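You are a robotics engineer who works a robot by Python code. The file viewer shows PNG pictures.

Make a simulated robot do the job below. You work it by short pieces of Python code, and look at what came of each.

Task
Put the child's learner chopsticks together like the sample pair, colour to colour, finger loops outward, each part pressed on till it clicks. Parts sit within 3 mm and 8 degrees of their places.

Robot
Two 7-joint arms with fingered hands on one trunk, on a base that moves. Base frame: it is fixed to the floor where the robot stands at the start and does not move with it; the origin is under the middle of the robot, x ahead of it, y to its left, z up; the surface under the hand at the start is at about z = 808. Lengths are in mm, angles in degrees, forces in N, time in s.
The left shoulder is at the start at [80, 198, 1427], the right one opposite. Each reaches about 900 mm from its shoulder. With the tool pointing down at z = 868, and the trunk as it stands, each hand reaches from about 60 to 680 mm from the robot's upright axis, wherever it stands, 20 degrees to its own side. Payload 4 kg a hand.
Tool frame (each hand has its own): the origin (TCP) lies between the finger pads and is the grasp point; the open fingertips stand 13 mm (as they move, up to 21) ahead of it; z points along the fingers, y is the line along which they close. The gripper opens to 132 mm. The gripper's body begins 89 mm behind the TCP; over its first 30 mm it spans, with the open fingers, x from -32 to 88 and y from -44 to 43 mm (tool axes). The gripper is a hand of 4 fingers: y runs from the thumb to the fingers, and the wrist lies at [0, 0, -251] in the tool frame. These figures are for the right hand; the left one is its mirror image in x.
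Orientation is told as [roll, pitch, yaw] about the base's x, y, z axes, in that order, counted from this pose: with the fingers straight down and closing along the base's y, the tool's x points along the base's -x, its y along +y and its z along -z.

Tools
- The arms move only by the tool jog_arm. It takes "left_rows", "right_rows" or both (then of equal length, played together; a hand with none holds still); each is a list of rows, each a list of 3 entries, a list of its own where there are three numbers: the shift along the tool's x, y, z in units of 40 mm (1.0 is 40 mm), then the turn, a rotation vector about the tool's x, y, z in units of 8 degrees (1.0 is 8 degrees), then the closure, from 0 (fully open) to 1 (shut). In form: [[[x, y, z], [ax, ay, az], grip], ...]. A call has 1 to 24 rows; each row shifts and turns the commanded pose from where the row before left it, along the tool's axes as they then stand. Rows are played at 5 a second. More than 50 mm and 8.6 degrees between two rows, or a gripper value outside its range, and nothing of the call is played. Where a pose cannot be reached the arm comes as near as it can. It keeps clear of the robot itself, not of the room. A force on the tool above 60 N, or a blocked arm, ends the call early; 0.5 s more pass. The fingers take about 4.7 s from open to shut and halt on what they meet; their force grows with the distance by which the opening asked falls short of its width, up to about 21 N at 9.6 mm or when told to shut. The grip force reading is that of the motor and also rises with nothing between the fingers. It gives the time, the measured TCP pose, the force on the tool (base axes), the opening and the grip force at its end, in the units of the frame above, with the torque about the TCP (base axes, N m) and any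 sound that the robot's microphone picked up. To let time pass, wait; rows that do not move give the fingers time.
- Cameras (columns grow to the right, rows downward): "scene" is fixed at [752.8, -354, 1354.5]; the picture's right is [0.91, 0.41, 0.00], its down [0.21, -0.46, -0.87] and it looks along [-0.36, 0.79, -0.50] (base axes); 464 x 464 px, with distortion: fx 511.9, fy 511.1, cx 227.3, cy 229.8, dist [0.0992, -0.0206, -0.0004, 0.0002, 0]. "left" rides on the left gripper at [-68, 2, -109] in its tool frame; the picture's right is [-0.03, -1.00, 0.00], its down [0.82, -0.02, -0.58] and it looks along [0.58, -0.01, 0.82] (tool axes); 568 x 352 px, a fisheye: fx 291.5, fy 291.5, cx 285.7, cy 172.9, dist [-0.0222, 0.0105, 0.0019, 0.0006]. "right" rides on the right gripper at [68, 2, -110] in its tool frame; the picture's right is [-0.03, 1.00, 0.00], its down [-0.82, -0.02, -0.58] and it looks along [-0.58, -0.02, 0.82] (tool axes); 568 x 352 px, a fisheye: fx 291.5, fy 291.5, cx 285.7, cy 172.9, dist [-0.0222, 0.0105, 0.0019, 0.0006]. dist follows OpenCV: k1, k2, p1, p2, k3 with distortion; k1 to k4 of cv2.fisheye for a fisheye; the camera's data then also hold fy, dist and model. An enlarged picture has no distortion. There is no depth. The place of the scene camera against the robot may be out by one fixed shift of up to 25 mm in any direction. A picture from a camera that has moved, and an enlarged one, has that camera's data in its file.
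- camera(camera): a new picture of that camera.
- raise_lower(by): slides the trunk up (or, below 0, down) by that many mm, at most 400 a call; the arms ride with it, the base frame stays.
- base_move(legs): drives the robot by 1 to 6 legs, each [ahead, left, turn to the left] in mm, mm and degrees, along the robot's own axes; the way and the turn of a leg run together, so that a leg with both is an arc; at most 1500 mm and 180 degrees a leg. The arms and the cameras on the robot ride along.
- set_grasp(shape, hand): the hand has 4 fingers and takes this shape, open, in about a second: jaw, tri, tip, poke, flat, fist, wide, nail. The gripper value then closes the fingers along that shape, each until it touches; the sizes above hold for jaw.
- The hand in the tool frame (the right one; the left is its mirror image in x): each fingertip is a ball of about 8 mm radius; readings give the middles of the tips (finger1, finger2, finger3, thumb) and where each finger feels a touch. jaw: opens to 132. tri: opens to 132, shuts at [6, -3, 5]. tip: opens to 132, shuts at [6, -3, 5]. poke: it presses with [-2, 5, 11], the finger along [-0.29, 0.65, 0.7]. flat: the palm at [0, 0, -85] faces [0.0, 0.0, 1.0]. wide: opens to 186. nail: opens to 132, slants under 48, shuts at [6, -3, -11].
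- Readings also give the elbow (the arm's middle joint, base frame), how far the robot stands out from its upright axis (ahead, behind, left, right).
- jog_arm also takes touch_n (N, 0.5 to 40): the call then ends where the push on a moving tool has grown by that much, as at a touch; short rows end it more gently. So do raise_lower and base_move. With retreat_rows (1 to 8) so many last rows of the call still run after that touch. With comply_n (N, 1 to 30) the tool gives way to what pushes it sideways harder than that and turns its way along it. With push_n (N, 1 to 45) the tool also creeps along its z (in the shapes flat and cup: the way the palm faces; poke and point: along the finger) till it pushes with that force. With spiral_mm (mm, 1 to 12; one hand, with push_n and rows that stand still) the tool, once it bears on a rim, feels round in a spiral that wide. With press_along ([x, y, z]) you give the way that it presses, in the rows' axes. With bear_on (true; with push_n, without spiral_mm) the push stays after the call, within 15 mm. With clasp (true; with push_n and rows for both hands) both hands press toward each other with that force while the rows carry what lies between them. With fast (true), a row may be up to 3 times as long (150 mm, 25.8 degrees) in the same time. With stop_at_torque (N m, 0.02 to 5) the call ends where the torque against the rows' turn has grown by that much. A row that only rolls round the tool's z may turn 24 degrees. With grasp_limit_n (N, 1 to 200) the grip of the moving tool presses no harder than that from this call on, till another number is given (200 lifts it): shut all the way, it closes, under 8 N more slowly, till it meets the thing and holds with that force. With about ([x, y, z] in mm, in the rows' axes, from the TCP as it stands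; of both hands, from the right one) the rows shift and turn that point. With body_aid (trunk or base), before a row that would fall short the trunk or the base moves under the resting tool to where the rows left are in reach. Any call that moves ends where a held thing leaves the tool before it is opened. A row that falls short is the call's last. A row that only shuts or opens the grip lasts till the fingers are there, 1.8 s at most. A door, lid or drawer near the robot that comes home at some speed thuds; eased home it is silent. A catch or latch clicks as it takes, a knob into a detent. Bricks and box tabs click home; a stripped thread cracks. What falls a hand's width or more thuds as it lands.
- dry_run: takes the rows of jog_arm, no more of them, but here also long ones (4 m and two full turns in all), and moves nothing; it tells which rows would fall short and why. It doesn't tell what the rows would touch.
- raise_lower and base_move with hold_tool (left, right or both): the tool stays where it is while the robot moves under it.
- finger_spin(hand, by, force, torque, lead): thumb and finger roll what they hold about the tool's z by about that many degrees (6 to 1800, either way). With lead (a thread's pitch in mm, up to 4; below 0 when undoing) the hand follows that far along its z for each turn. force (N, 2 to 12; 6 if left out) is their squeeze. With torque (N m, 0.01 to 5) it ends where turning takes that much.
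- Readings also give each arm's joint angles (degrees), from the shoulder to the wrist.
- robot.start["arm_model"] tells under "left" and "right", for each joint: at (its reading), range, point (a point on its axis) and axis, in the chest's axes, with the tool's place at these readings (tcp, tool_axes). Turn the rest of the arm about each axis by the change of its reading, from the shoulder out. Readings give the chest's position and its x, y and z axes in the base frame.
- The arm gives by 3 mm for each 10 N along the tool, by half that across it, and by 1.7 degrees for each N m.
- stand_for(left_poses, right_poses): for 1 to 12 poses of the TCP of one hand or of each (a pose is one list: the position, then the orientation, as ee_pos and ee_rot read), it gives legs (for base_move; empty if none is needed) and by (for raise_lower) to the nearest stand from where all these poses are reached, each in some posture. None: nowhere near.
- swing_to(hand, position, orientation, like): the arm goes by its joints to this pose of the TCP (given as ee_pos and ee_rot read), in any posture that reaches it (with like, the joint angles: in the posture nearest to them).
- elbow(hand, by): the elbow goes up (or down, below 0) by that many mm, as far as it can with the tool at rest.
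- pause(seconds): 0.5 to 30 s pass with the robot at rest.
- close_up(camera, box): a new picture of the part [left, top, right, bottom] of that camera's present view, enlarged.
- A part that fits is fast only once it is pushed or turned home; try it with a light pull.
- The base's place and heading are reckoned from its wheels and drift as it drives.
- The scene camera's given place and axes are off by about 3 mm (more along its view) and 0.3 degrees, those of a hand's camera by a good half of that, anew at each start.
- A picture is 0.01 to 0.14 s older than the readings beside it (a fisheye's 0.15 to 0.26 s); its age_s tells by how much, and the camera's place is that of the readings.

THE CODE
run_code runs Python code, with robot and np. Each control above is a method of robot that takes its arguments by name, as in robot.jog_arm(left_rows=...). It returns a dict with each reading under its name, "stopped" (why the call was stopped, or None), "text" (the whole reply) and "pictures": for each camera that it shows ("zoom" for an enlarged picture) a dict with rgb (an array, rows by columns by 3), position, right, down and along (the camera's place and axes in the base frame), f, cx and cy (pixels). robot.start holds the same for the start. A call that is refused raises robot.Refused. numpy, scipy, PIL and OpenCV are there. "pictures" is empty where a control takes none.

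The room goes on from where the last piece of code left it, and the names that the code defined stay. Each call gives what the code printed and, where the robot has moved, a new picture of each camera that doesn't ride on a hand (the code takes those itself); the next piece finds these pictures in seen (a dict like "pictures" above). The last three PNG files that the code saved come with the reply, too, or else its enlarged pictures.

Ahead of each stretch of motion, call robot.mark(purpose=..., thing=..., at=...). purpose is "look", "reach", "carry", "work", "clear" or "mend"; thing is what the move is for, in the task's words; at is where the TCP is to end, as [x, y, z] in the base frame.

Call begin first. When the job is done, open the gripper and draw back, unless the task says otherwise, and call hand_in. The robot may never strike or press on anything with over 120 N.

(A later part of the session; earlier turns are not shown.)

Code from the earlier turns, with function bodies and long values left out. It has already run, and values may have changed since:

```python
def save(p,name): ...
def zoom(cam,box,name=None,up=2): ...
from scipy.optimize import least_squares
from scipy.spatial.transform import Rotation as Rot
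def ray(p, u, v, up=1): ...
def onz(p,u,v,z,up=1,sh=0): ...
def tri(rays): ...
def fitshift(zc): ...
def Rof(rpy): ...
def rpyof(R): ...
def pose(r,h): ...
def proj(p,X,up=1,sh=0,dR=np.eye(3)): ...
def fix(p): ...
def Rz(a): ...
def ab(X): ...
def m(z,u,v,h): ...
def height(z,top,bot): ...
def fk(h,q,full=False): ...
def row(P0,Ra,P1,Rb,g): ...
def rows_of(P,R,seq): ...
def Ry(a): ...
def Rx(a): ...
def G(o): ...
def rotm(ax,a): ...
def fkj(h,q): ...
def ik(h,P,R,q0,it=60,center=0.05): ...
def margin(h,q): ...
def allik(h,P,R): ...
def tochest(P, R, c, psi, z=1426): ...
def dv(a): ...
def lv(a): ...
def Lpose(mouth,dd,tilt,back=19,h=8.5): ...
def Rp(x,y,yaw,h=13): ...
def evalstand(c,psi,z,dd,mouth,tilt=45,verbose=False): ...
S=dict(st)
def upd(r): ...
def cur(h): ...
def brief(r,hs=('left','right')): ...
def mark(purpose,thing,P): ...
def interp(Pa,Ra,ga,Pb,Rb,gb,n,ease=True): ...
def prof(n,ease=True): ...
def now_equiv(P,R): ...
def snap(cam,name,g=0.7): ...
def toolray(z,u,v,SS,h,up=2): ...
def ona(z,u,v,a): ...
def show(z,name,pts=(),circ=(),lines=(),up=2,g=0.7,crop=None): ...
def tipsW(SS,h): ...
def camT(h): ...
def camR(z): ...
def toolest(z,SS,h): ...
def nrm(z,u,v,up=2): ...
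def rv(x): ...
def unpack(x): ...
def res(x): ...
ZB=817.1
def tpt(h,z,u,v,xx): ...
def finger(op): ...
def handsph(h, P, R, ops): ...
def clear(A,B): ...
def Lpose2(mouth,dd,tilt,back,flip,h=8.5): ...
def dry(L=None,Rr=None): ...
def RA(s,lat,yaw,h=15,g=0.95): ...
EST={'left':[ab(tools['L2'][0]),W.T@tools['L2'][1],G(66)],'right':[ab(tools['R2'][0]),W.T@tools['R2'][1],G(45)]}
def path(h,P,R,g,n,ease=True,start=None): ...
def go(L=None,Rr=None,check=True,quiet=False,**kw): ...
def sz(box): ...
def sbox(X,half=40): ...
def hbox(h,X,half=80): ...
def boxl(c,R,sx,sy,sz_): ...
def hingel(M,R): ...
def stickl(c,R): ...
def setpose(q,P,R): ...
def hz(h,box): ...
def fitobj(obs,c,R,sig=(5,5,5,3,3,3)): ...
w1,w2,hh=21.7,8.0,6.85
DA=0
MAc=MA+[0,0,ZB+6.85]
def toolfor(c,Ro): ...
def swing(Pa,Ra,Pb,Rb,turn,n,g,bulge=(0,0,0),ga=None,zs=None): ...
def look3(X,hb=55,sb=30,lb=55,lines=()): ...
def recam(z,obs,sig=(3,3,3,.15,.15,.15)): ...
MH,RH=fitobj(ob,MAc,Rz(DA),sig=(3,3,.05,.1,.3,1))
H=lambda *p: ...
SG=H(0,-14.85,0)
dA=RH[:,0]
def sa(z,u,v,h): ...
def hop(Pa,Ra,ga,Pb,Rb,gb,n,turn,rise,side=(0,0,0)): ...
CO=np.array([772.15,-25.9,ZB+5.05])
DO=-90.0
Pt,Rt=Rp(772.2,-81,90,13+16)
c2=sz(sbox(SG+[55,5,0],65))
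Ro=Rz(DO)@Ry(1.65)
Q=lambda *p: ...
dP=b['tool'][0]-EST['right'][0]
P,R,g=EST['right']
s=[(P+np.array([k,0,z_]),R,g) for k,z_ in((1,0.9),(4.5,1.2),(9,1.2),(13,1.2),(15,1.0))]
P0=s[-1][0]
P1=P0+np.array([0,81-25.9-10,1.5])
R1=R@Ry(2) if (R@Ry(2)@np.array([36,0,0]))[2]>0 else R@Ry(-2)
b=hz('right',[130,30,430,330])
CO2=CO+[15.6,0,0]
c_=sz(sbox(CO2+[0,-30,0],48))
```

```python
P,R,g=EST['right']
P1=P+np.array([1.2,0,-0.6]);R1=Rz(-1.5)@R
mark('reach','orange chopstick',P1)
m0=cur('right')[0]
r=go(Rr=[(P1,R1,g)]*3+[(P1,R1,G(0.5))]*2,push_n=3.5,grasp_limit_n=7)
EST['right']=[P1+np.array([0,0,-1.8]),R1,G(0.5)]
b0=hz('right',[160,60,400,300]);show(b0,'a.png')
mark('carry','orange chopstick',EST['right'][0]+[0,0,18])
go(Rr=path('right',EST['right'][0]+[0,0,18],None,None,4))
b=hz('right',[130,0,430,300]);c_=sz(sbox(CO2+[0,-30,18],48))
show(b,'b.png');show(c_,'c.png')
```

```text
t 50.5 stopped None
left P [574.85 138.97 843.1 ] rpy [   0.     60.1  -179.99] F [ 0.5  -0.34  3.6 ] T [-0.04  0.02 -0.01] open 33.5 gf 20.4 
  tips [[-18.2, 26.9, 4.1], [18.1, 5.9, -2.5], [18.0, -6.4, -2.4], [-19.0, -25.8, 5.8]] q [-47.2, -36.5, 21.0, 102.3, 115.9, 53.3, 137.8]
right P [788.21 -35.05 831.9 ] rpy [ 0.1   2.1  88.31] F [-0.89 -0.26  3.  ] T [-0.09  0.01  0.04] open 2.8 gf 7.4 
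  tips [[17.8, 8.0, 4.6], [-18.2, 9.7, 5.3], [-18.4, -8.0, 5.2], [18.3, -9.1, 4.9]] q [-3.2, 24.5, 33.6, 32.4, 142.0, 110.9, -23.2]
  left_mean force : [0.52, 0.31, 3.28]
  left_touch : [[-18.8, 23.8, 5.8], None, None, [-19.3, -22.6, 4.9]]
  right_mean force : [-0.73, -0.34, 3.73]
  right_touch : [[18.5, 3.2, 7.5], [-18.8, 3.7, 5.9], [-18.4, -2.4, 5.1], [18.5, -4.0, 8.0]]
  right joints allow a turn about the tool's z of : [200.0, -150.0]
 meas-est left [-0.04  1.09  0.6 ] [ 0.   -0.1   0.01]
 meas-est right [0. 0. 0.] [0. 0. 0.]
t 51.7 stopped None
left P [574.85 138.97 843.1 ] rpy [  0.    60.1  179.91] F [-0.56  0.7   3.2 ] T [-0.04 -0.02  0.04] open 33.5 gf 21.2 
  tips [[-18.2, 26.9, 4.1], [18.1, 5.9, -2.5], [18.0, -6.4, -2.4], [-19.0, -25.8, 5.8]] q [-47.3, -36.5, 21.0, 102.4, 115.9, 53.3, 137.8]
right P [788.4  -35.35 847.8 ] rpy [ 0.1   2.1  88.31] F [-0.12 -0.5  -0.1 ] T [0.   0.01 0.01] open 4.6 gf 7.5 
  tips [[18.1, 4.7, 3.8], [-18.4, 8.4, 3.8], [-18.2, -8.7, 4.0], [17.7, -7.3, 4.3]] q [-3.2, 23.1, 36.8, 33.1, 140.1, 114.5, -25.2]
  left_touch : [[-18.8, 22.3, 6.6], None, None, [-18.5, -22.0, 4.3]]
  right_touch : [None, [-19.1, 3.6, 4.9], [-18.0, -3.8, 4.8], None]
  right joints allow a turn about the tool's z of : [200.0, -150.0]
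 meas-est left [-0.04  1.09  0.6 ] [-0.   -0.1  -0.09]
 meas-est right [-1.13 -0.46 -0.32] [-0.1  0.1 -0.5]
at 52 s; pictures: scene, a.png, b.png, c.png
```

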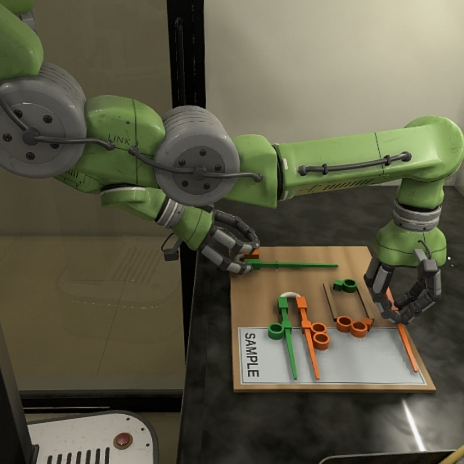

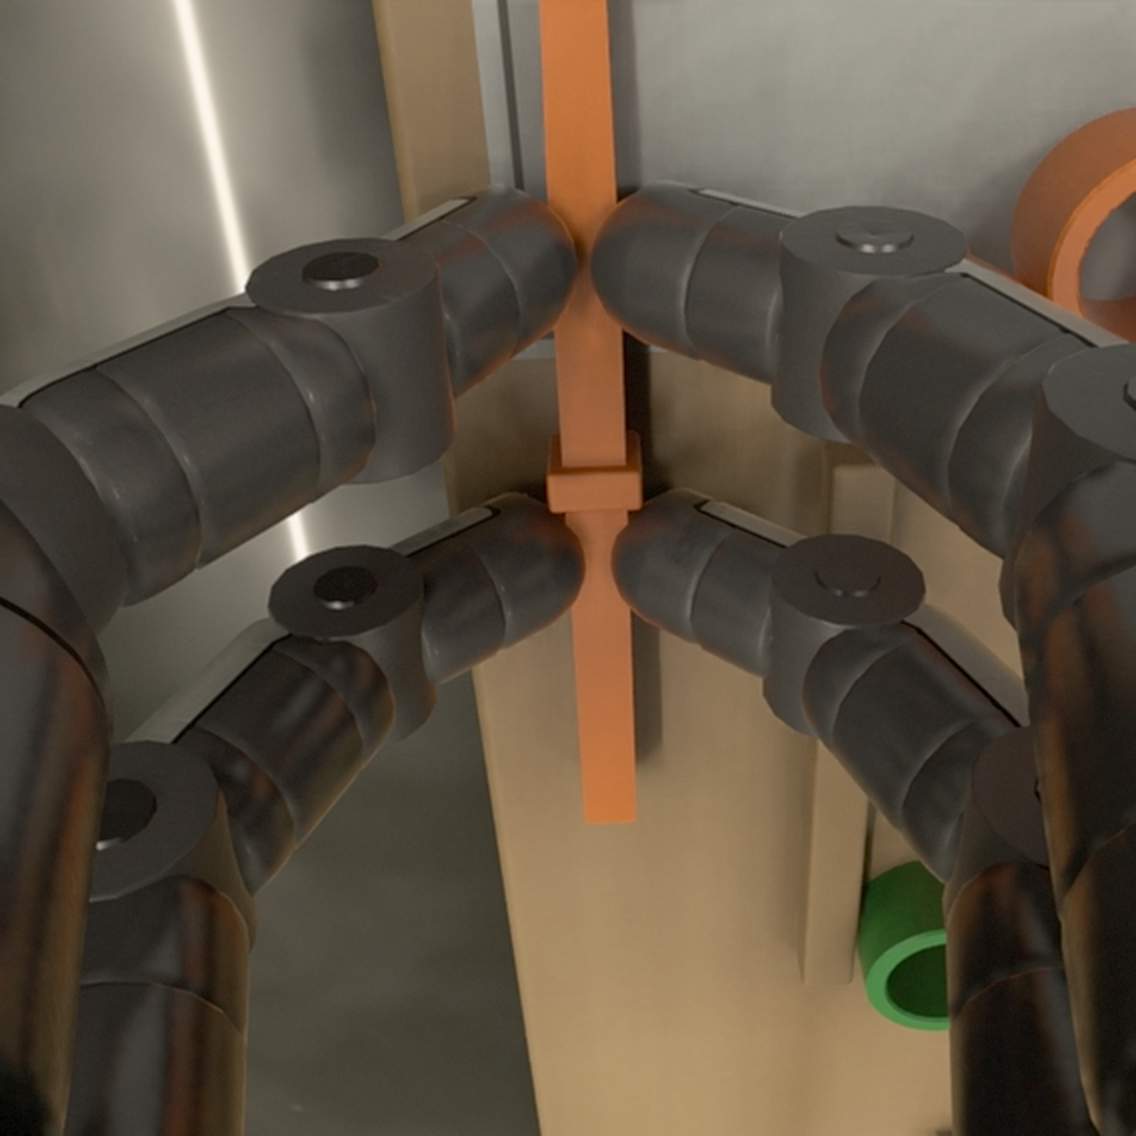

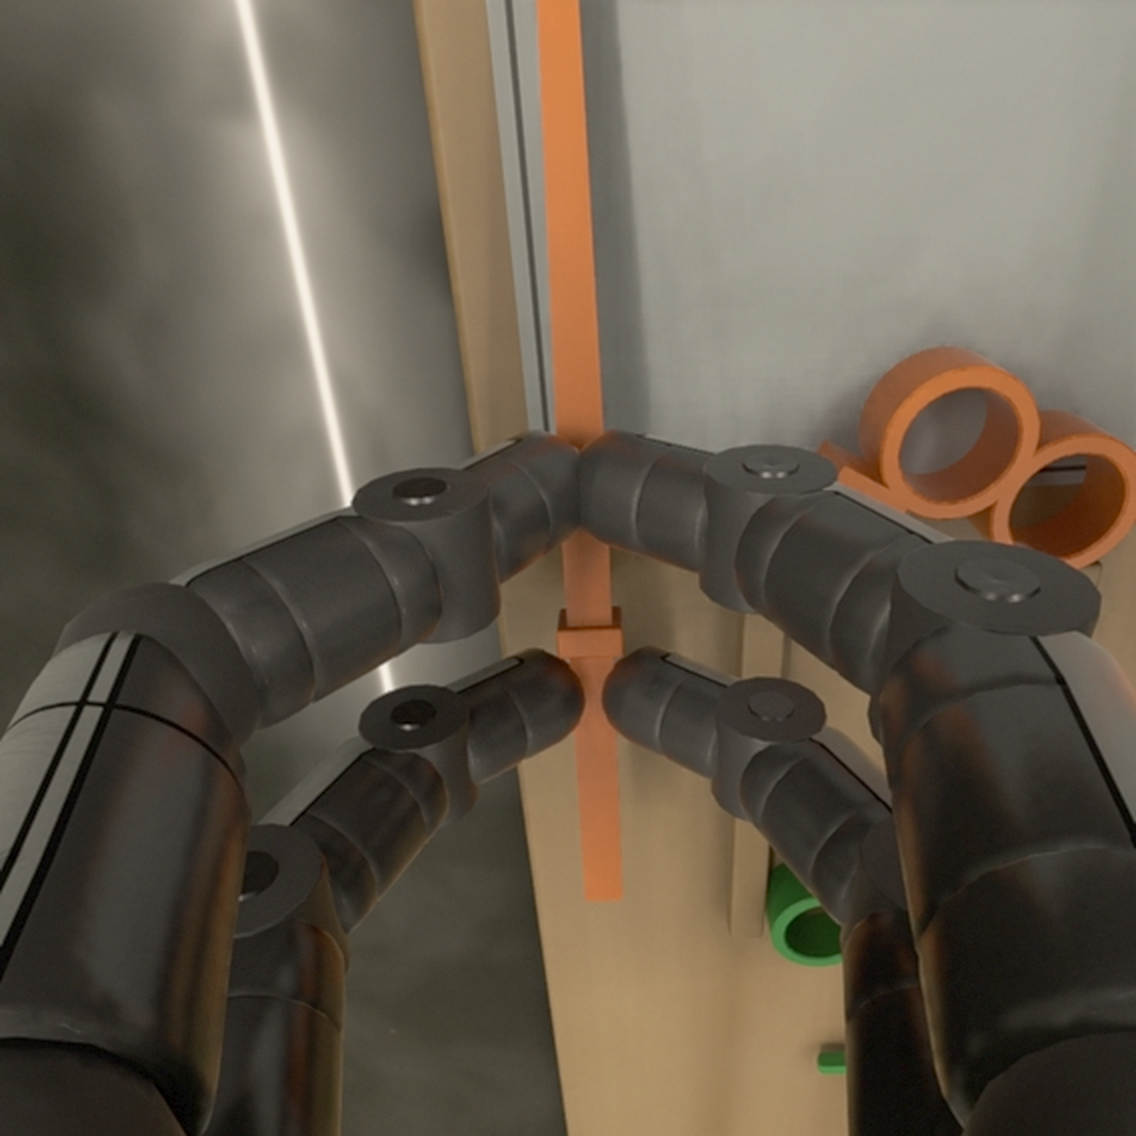

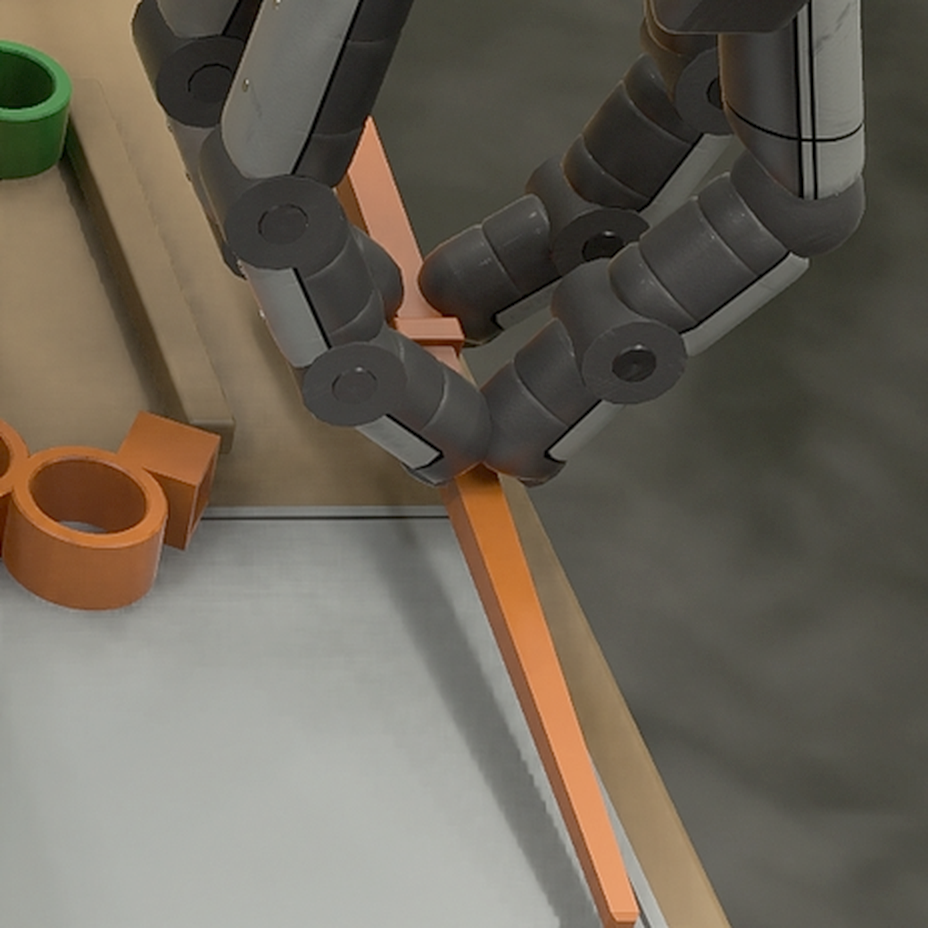

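```python
b=recam(b,[(np.array([730.9,-50.65,830.1]),(960,441)),(np.array([711.68,-39.86,830.1]),(1070,502))],sig=(1.5,1.5,1.5,.1,.1,.3))
ob=[(b,(-53.2,0,3.1),(604,898)),(b,(-2.2,4.95,4.95),(559,657)),(b,(-2.2,-4.95,4.95),(622,656)),(c_,(110.8,0,1.7),(626,912)),(c_,(2.2,4.95,4.95),(463,337)),(b,(50,0,2.9),(566,180))]
cs,Rs=fitobj(ob,CO2+[0,0,18],Rz(-91)@Ry(5),sig=(5,5,5,1,5,5))
print(cs-[0,0,ZB],Rot.from_matrix(Rs).as_euler('xyz',degrees=True))
P,R=b['tool'];inP=R.T@(cs-P);inR=R.T@Rs
print('in true tool',inP,[R.T@(cs+Rs@np.array([s,0,3.5])-P) for s in(-8,28)])
gt,e=tri([ray(b,819,1063,2),ray(c2,816,490,2)]);print('green tip',gt-[0,0,ZB],e)
Pt,Rt=toolfor(MH+Rz(-1)@np.array([53.2+9,14.85,5]),Rz(-1))
P,R,g=EST['right']
s=hop(P,R,g,Pt,Rt,g,20,90,22)
print(min((p+R_@(inP+inR@[110,0,0]))[2]-ZB for p,R_,g_ in s[:15]),rpyof(Rt))
mark('carry','orange chopstick',Pt)
go(Rr=s)
SOk=H(0,14.85,0)
a,b,c_=look3(SOk+[15,-10,0],hb=70,sb=45,lb=65)
```

```text
recam right [-1.    1.72  0.54  0.    0.   -0.12] rms 0.06453172803880503
fit d [-0.75 -8.77  8.65 -6.37  2.41 -0.33] rms 1.6180115028706037
[787.   -34.67  31.7 ] [ -6.43   7.38 -91.47]
in true tool [ 1.55  1.5  -0.08] [array([-5.78,  1.08, -4.82]), array([29.74,  1.18,  1.05])]
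green tip [734.65 121.97   5.77] [np.float64(0.6666561615228933), np.float64(0.6666561615229392)]
18.28202100519286 [ -6.49   9.34 178.1 ]
t 56.9 stopped stopped in row 20 (right hand): the held thing left the tool; the commanded pose is now the measured one
left P [574.84 139.2  843.1 ] rpy [   0.     60.   -179.89] F [-1.07 -0.17  2.4 ] T [-0.04  0.06 -0.02] open 33.5 gf 21.1 
  tips [[-18.2, 26.9, 4.1], [18.1, 5.9, -2.5], [18.0, -6.4, -2.4], [-19.0, -25.8, 5.8]] q [-47.1, -36.4, 21.1, 102.3, 116.2, 53.2, 137.5]
right P [653.98 154.9  832.5 ] rpy [ -6.9    9.2  177.81] F [0.36 0.06 1.7 ] T [ 0.02  0.07 -0.01] open 4.5 gf 7.0 
  tips [[17.4, 4.2, 2.7], [-18.4, 8.4, 3.8], [-17.7, -9.4, 5.2], [17.7, -7.3, 4.3]] q [-28.1, -7.2, 55.1, 49.6, 147.2, 104.2, -84.9]
  left_touch : [[-18.4, 22.9, 5.7], None, None, [-19.0, -22.1, 4.5]]
  right_touch : [None, [-19.1, 3.4, 5.8], [-18.9, -4.7, 5.2], None]
  right joints allow a turn about the tool's z of : [260.0, -90.0]
  stopped in row 20 (right hand) : the held thing left the tool; the commanded pose is now the measured one
 meas-est left [-0.05  1.31  0.6 ] [-0.    0.    0.11]
 meas-est right [0. 0. 0.] [0. 0. 0.]
at 57 s; pictures: scene, a.png, b.png, c.png
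```

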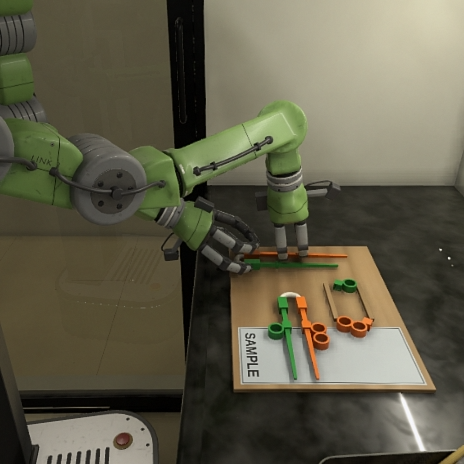

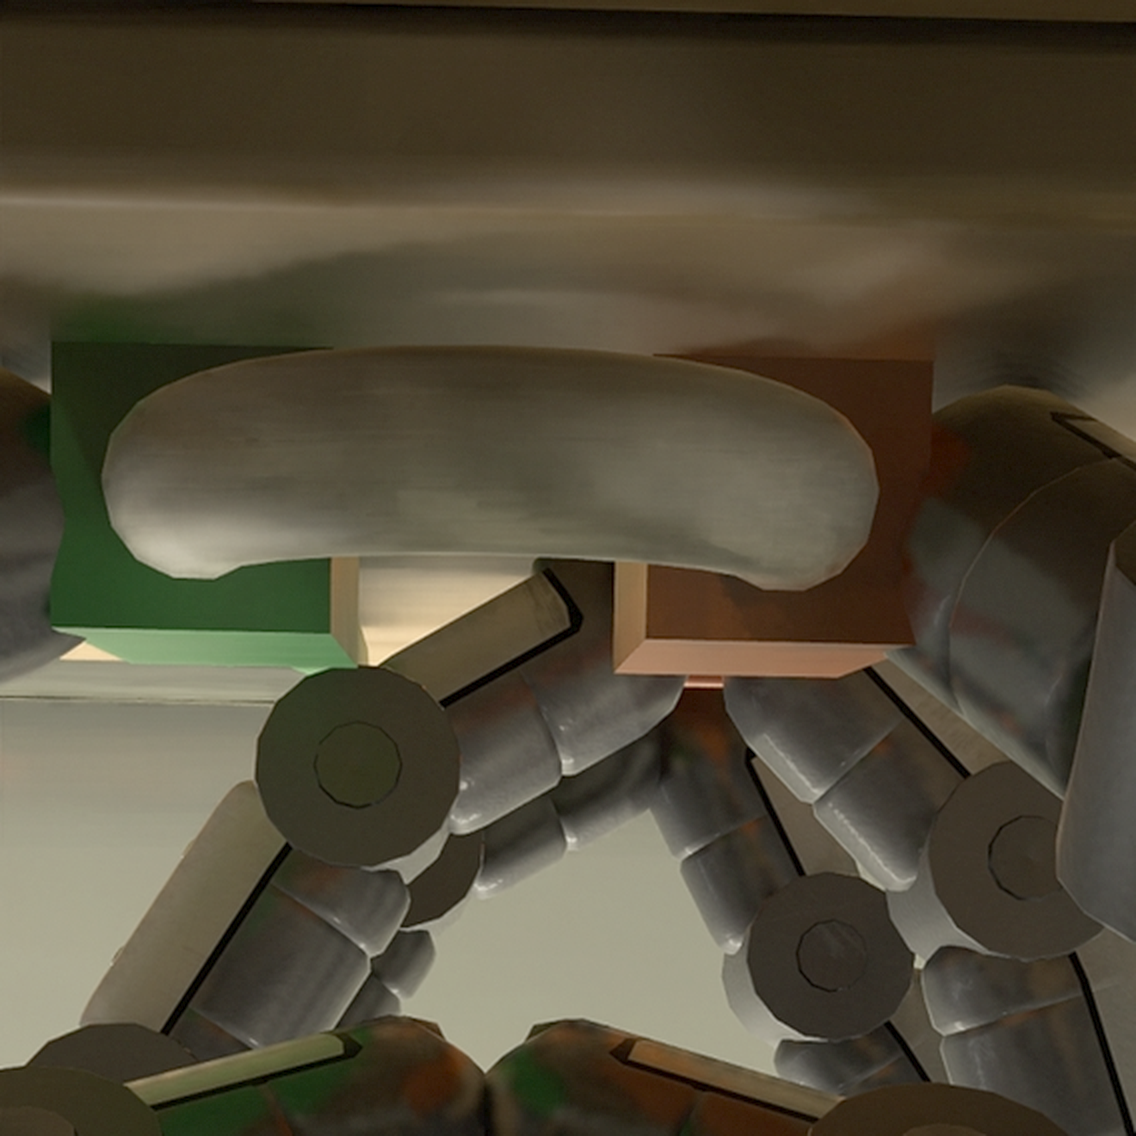

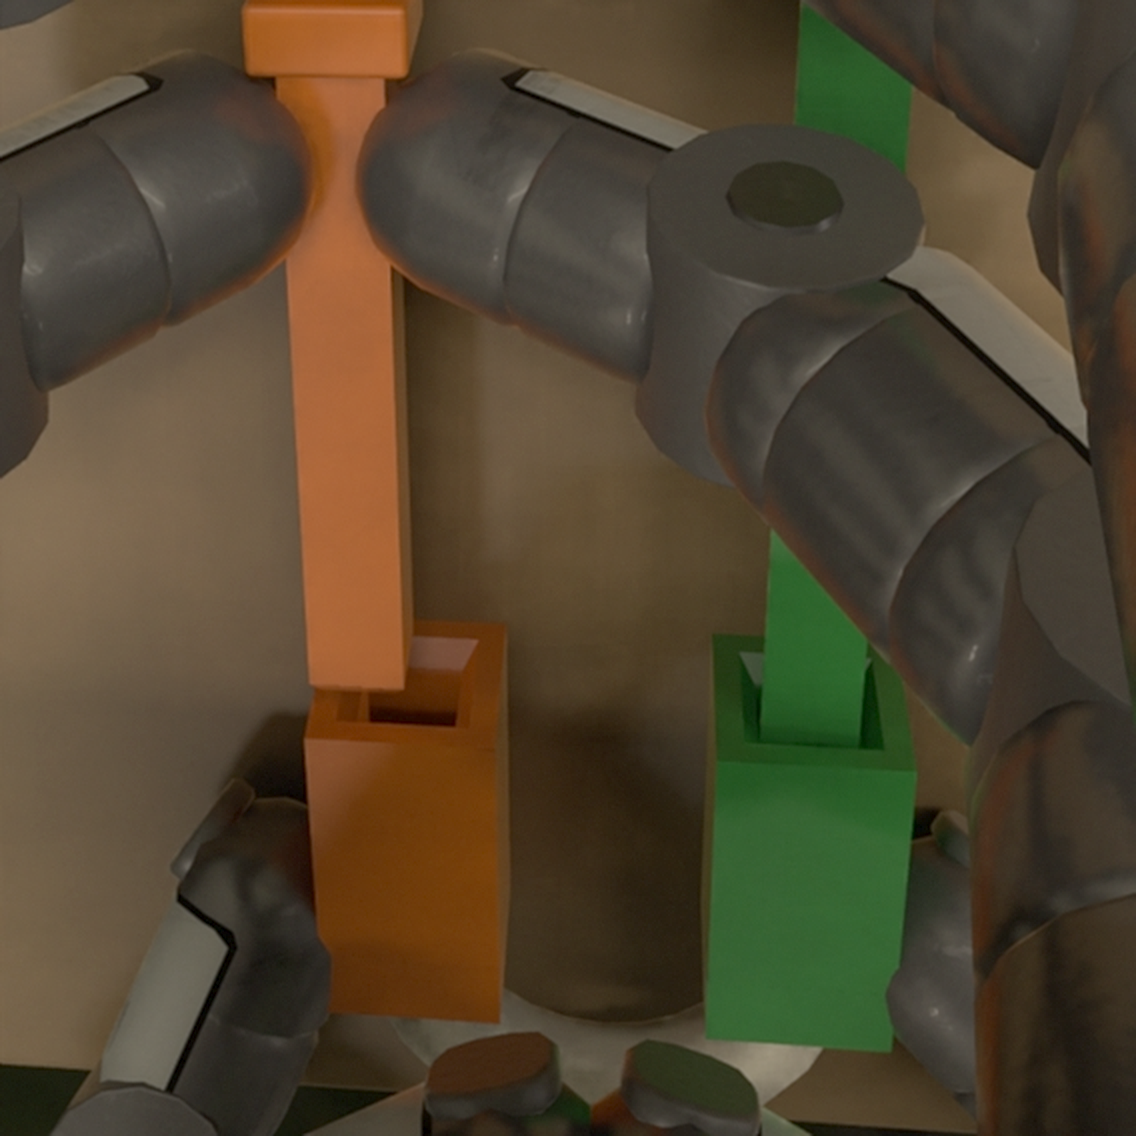

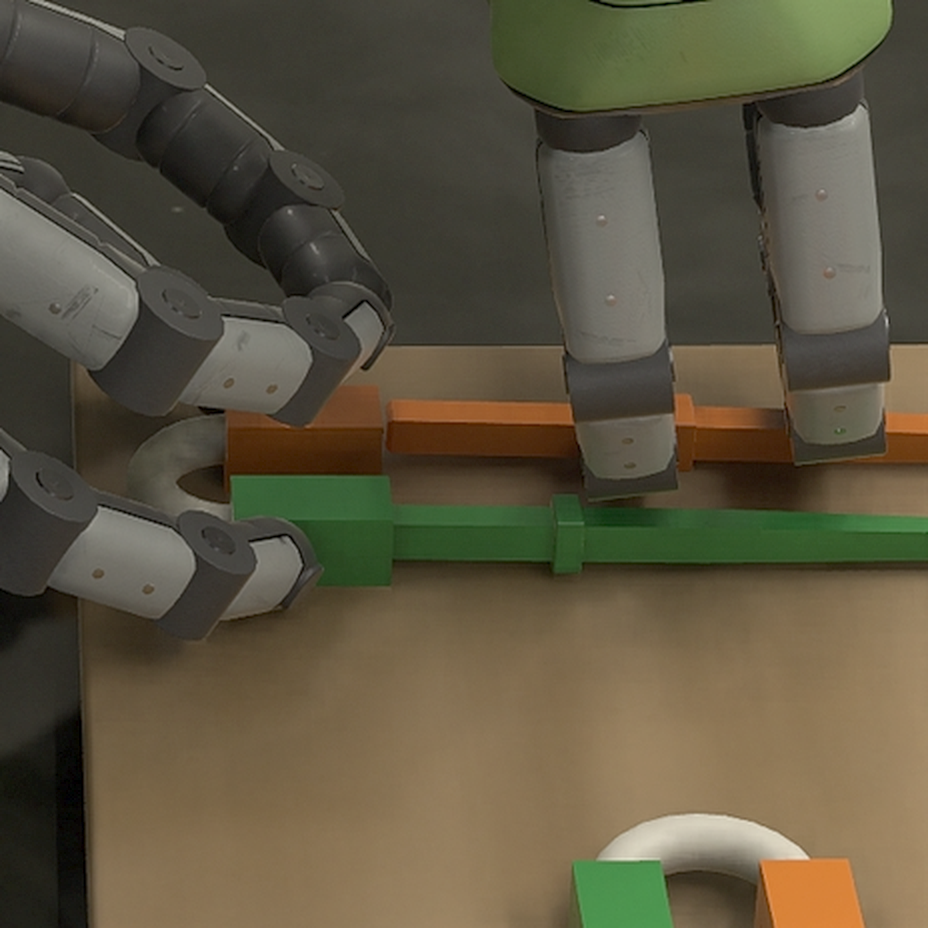

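```python
ob=[(c_,(0,-w1,hh),(394,520)),(c_,(0,-w2,hh),(389,476)),(c_,(-28,-w2,hh),(231,476)),(c_,(0,w2,hh),(383,427)),(c_,(0,w1,hh),(378,385)),(c_,(-28,w2,hh),(228,427)),(c_,(0,-w1,-hh),(391,585))]
MH,RH=fitobj(ob,MAc,Rz(DA),sig=(3,3,.05,.1,.3,1))
print(MH,Rot.from_matrix(RH).as_euler('xyz',degrees=True))
b=recam(b,[(H(0,-w1,hh),(916,772)),(H(0,-w2,hh),(717,761)),(H(0,w2,hh),(496,748)),(H(0,w1,hh),(305,738)),(H(0,-w2,-hh),(713,633)),(H(0,w2,-hh),(506,623)),(H(-28,-w2,hh),(706,1039)),(H(-28,w2,hh),(501,1023)),(H(-28,-w1,hh),(892,1052))],sig=(3,3,3,.3,.3,.3))
b4=setpose(hz('right',[200,0,400,170]),*b['tool']);c4=sz(sbox(SOk+[130,0,0],40))
show(b4,'a.png');show(c4,'b.png')
print(tri([ray(b,357,688,2),ray(c_,390,410,2)]),H(0,14.85,0))
```

```text
fit d [ 0.15 -0.13 -0.    0.03  0.09  0.13] rms 0.051942741355371205
[592.15 137.87 823.95] [0.03 0.09 0.13]
recam right [-0.62 -0.5   0.15  0.17  0.17  0.03] rms 0.06582705912798975
(array([594.17, 156.18, 827.67]), [np.float64(0.08669571555253121), np.float64(0.08669571555267977)]) [592.12 152.72 823.96]
at 57 s; pictures: a.png, b.png
```

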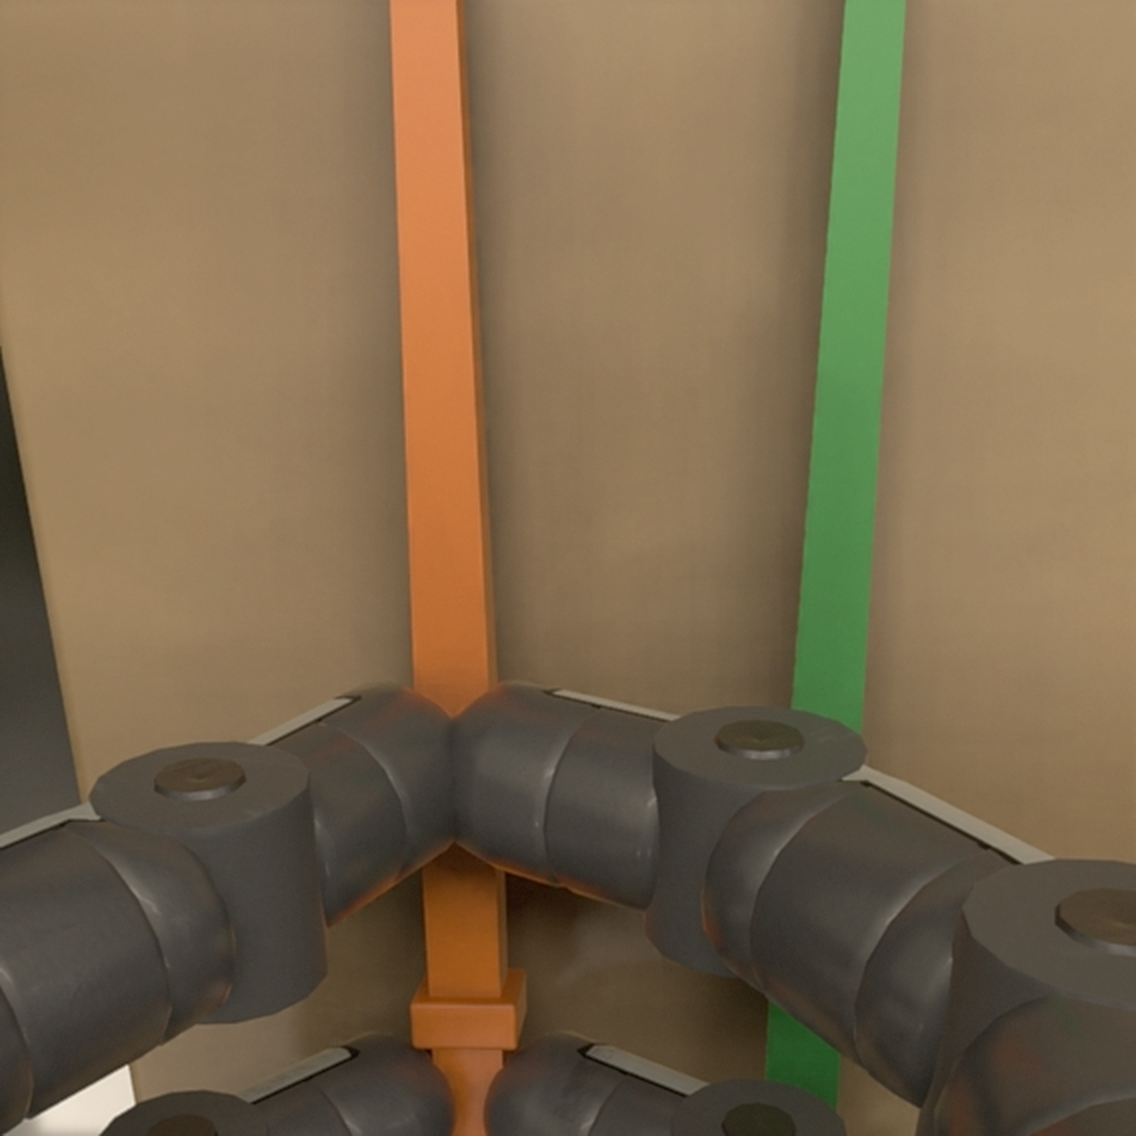

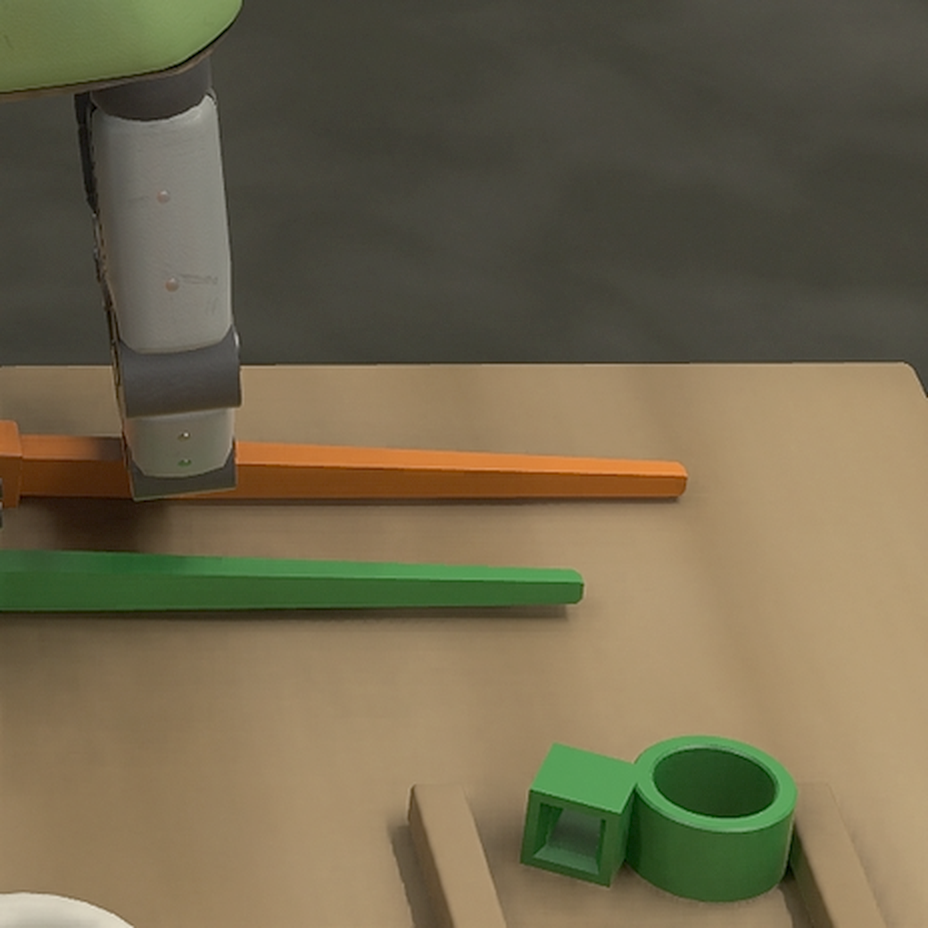

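```python
def hw(s): return np.interp(s,[-54,17,110],[3.5,3.5,1.95])
def fitstick(obs,lobs,c,R,sig=(5,5,5,2,5,5)):
    def res(x):
        out=[];Rn=R@rv(x[3:6]);cn=c+x[:3]
        for z,p,uv in obs:
            o,d=ray(z,*uv,2);out+=list(np.cross(cn+Rn@np.array(p,float)-o,d)/0.15)
        for (z,uv,s0),ds in zip(lobs,x[6:]):
            o,d=ray(z,*uv,2);out+=list(np.cross(cn+Rn@np.array([s0+ds,0,hw(s0+ds)])-o,d)/0.15)
        return np.r_[out,x[:6]/np.array(sig)]
    f=least_squares(res,np.zeros(6+len(lobs)));c=c+f.x[:3];R=R@rv(f.x[3:6])
    print('stick',c-[0,0,ZB],Rot.from_matrix(R).as_euler('xyz',degrees=True),'rms',np.sqrt(np.mean(f.fun**2))*0.15,'butt',c+R@[-53.2,0,0]-[0,0,ZB],'tip',c+R@[110.8,0,0]-[0,0,ZB])
    return c,R
cs,Rs=fitstick([(b,(-53.2,0,3.1),(357,688)),(c_,(-53.2,0,3.1),(390,410)),(b,(-2.2,4.95,4.95),(246,76)),(b,(-2.2,-4.95,4.95),(407,78)),(c4,(110.8,0,1.7),(684,470)),(c_,(2.2,-4.95,4.95),(695,427))],[(b4,(424,2),75)],np.array([647,156,823.]),Ry(2)@Rx(6.8))
cg,Rg=fitstick([(c_,(2.2,-4.95,4.95),(583,525)),(c4,(110.8,0,1.7),(581,577))],[(b4,(875,2),90),(b4,(829,700),45),(b,(812,735),-29),(b,(853,110),5)],H(31.4,-14.85,0),RH,sig=(5,5,5,.3,5,5))
P,R=b['tool'];print('in true tool',[R.T@(cs+Rs@np.array([s,0,3.5])-P) for s in(-8,28)],rpyof(R))
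```

```text
stick [646.68 156.27   6.06] [ 5.31  1.39 -0.35] rms 0.18594172443137677 butt [593.49 156.59   7.35] tip [757.44 155.59   3.37]
stick [623.22 123.05   6.33] [ 0.03  0.87 -0.18] rms 0.02635515887683334 butt [570.03 123.21   7.14] tip [734.01 122.71   4.65]
in true tool [array([-15.38,  -0.6 ,   3.54]), array([20.01, -0.94, 10.14])] [ -7.07   9.02 177.81]
at 57 s; pictures: none, as the robot has not moved
```

```python
P,R,g=EST['right'];Rs2=Rs@Rx(0.8);inP=R.T@(cs-P);inR=R.T@Rs2
ct=cg+Rg@np.array([24.0,29.7,0.2])
Pt,Rt=toolfor(ct,Rg)
mark('carry','orange chopstick',Pt)
go(Rr=path('right',Pt,Rt,None,4))
b=hz('right',hbox('right',SOk+[15,-10,0],70));c_=sz(sbox(SOk+[65,-10,0],68));b4=hz('right',[200,0,400,170])
show(b,'b.png');show(c_,'c.png',lines=stickl(ct,Rg),crop=(0,250,928,650));show(b4,'a.png',crop=(0,0,1136,300))
```

```text
t 58.2 stopped None
left P [575.06 139.43 843.1 ] rpy [   0.     60.   -179.89] F [-0.02 -0.76  2.6 ] T [-0.03 -0.03  0.02] open 33.5 gf 21.1 
  tips [[-18.2, 26.9, 4.1], [18.1, 5.9, -2.5], [18.0, -6.4, -2.4], [-19.0, -25.8, 5.8]] q [-47.0, -36.4, 21.1, 102.3, 116.2, 53.2, 137.5]
right P [653.55 152.02 834.3 ] rpy [ -0.8    9.7  179.11] F [1.3  1.17 1.4 ] T [ 0.04  0.07 -0.06] open 6.7 gf 6.2 
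  tips [[18.3, 6.4, 2.9], [-18.4, 8.4, 3.8], [-17.7, -9.4, 5.2], [18.1, -8.7, 3.0]] q [-30.6, -4.5, 55.3, 45.9, 140.1, 107.5, -85.1]
  left_touch : [[-18.9, 23.1, 5.1], None, None, [-19.4, -21.8, 5.1]]
  right_touch : [None, [-19.7, 2.5, 4.5], [-19.8, -5.8, 9.2], None]
  right joints allow a turn about the tool's z of : [260.0, -90.0]
 meas-est left [0.17 1.54 0.6 ] [-0.    0.    0.11]
 meas-est right [-0.99 -0.33  1.52] [ 0.06  0.15 -0.  ]
at 58 s; pictures: scene, b.png, c.png, a.png
```

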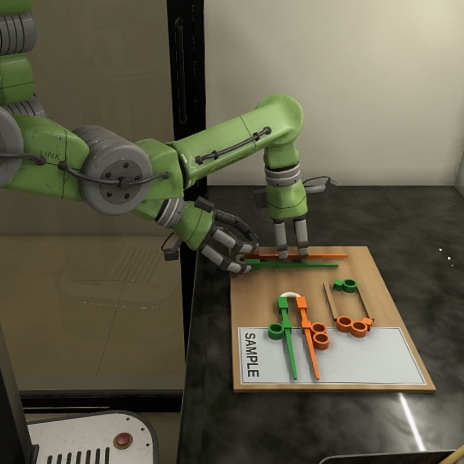

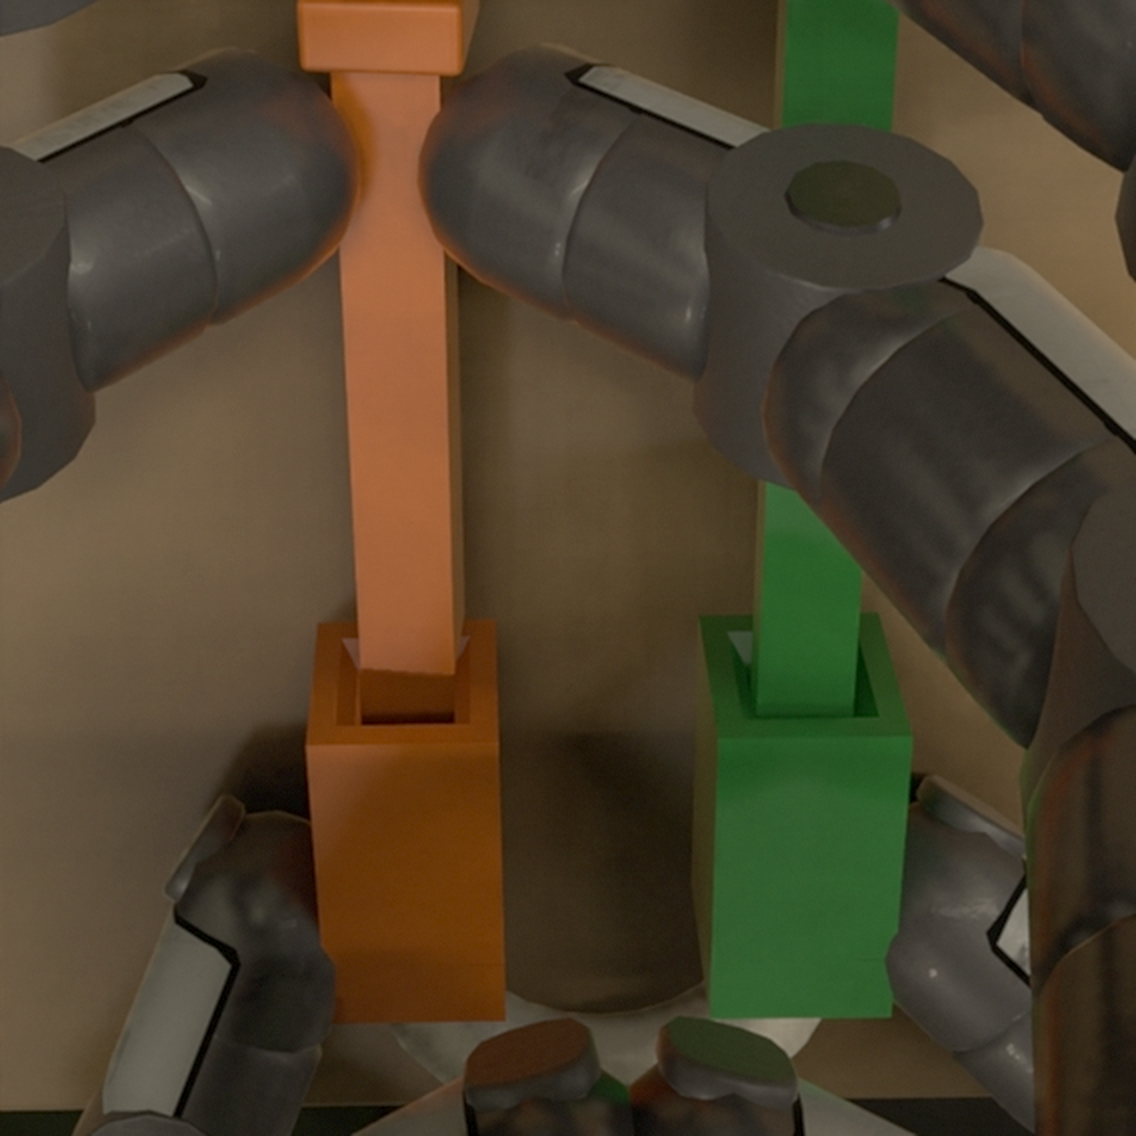

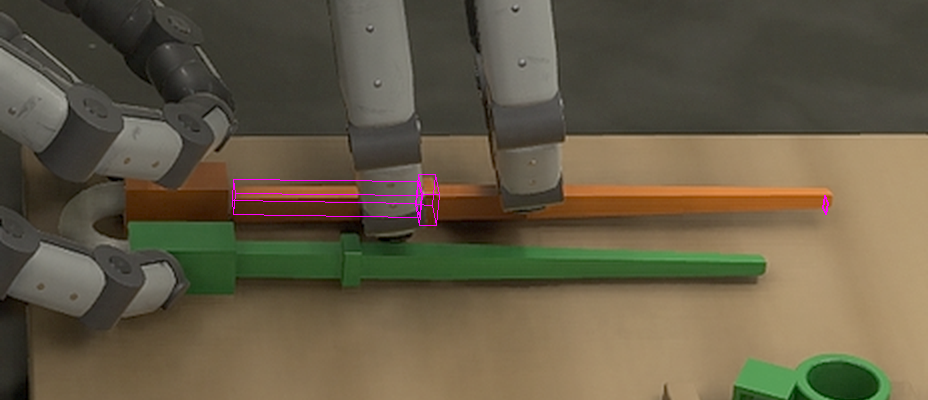

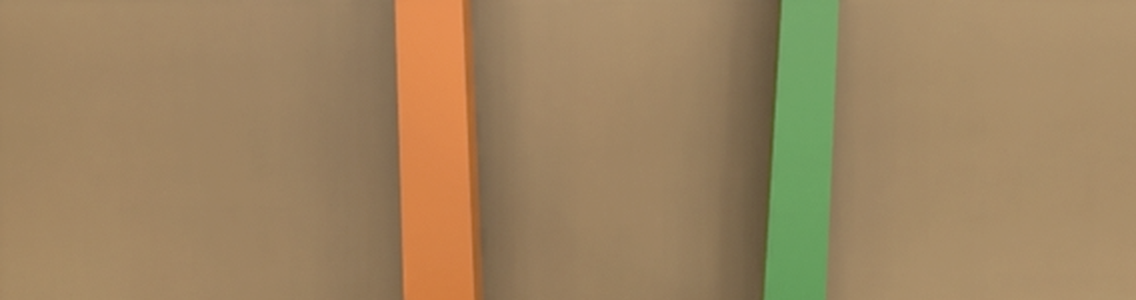

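```python
P,R,g=EST['right'];dA=Rg[:,0];pin=np.array([-18,0,4.5]);N0=P+R@pin
s=[]
for k,z_,ro,le in((0.8,0.6,0.8,0.2),(3,0.7,1.5,0.4),(6,0.7,1.5,0.5),(9,0.6,1.2,0.8),(12,0.5,0.6,1.6),(14.5,0.4,0,2.4),(16.5,0.4,0,3.0)):
    Rk=Ry(le)@Rx(ro)@R;s.append((N0-k*dA+[0,0,z_]-Rk@pin,Rk,g))
print(rpyof(Rk))
mark('work','orange chopstick into the hinge',s[-1][0])
r=go(Rr=s,touch_n=7)
a,b,c_=look3(SOk+[25,-10,0],hb=75,sb=45,lb=65)
```

```text
[ -0.7    6.86 179.12]
t 60.2 stopped None
left P [574.52 139.45 843.1 ] rpy [   0.     59.9  -179.99] F [-2.38 -0.89  2.6 ] T [-0.05  0.02  0.07] open 33.5 gf 21.3 
  tips [[-18.2, 26.9, 4.1], [18.1, 5.9, -2.5], [18.0, -6.4, -2.4], [-19.0, -25.8, 5.8]] q [-47.2, -36.5, 21.1, 102.4, 116.1, 53.5, 137.5]
right P [640.67 152.94 831.5 ] rpy [ -0.7    7.3  178.81] F [4.17 0.96 0.6 ] T [ 0.   -0.04 -0.05] open 4.3 gf 2.9 
  tips [[17.5, 5.4, 3.5], [-18.0, 9.2, 5.2], [-17.7, -9.4, 5.2], [18.2, -7.2, 3.4]] q [-31.0, -5.5, 56.5, 45.9, 140.1, 110.5, -86.0]
  left_touch : [[-19.0, 22.6, 5.5], None, None, [-19.6, -22.2, 4.2]]
  right_touch : [None, [-19.4, 2.8, 4.6], [-18.8, -4.7, 5.8], None]
  right joints allow a turn about the tool's z of : [260.0, -90.0]
 meas-est left [-0.37  1.57  0.6 ] [-0.    0.1   0.01]
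 meas-est right [ 2.26  0.54 -1.03] [-0.01 -0.44 -0.32]
at 60 s; pictures: scene, a.png, b.png, c.png
```

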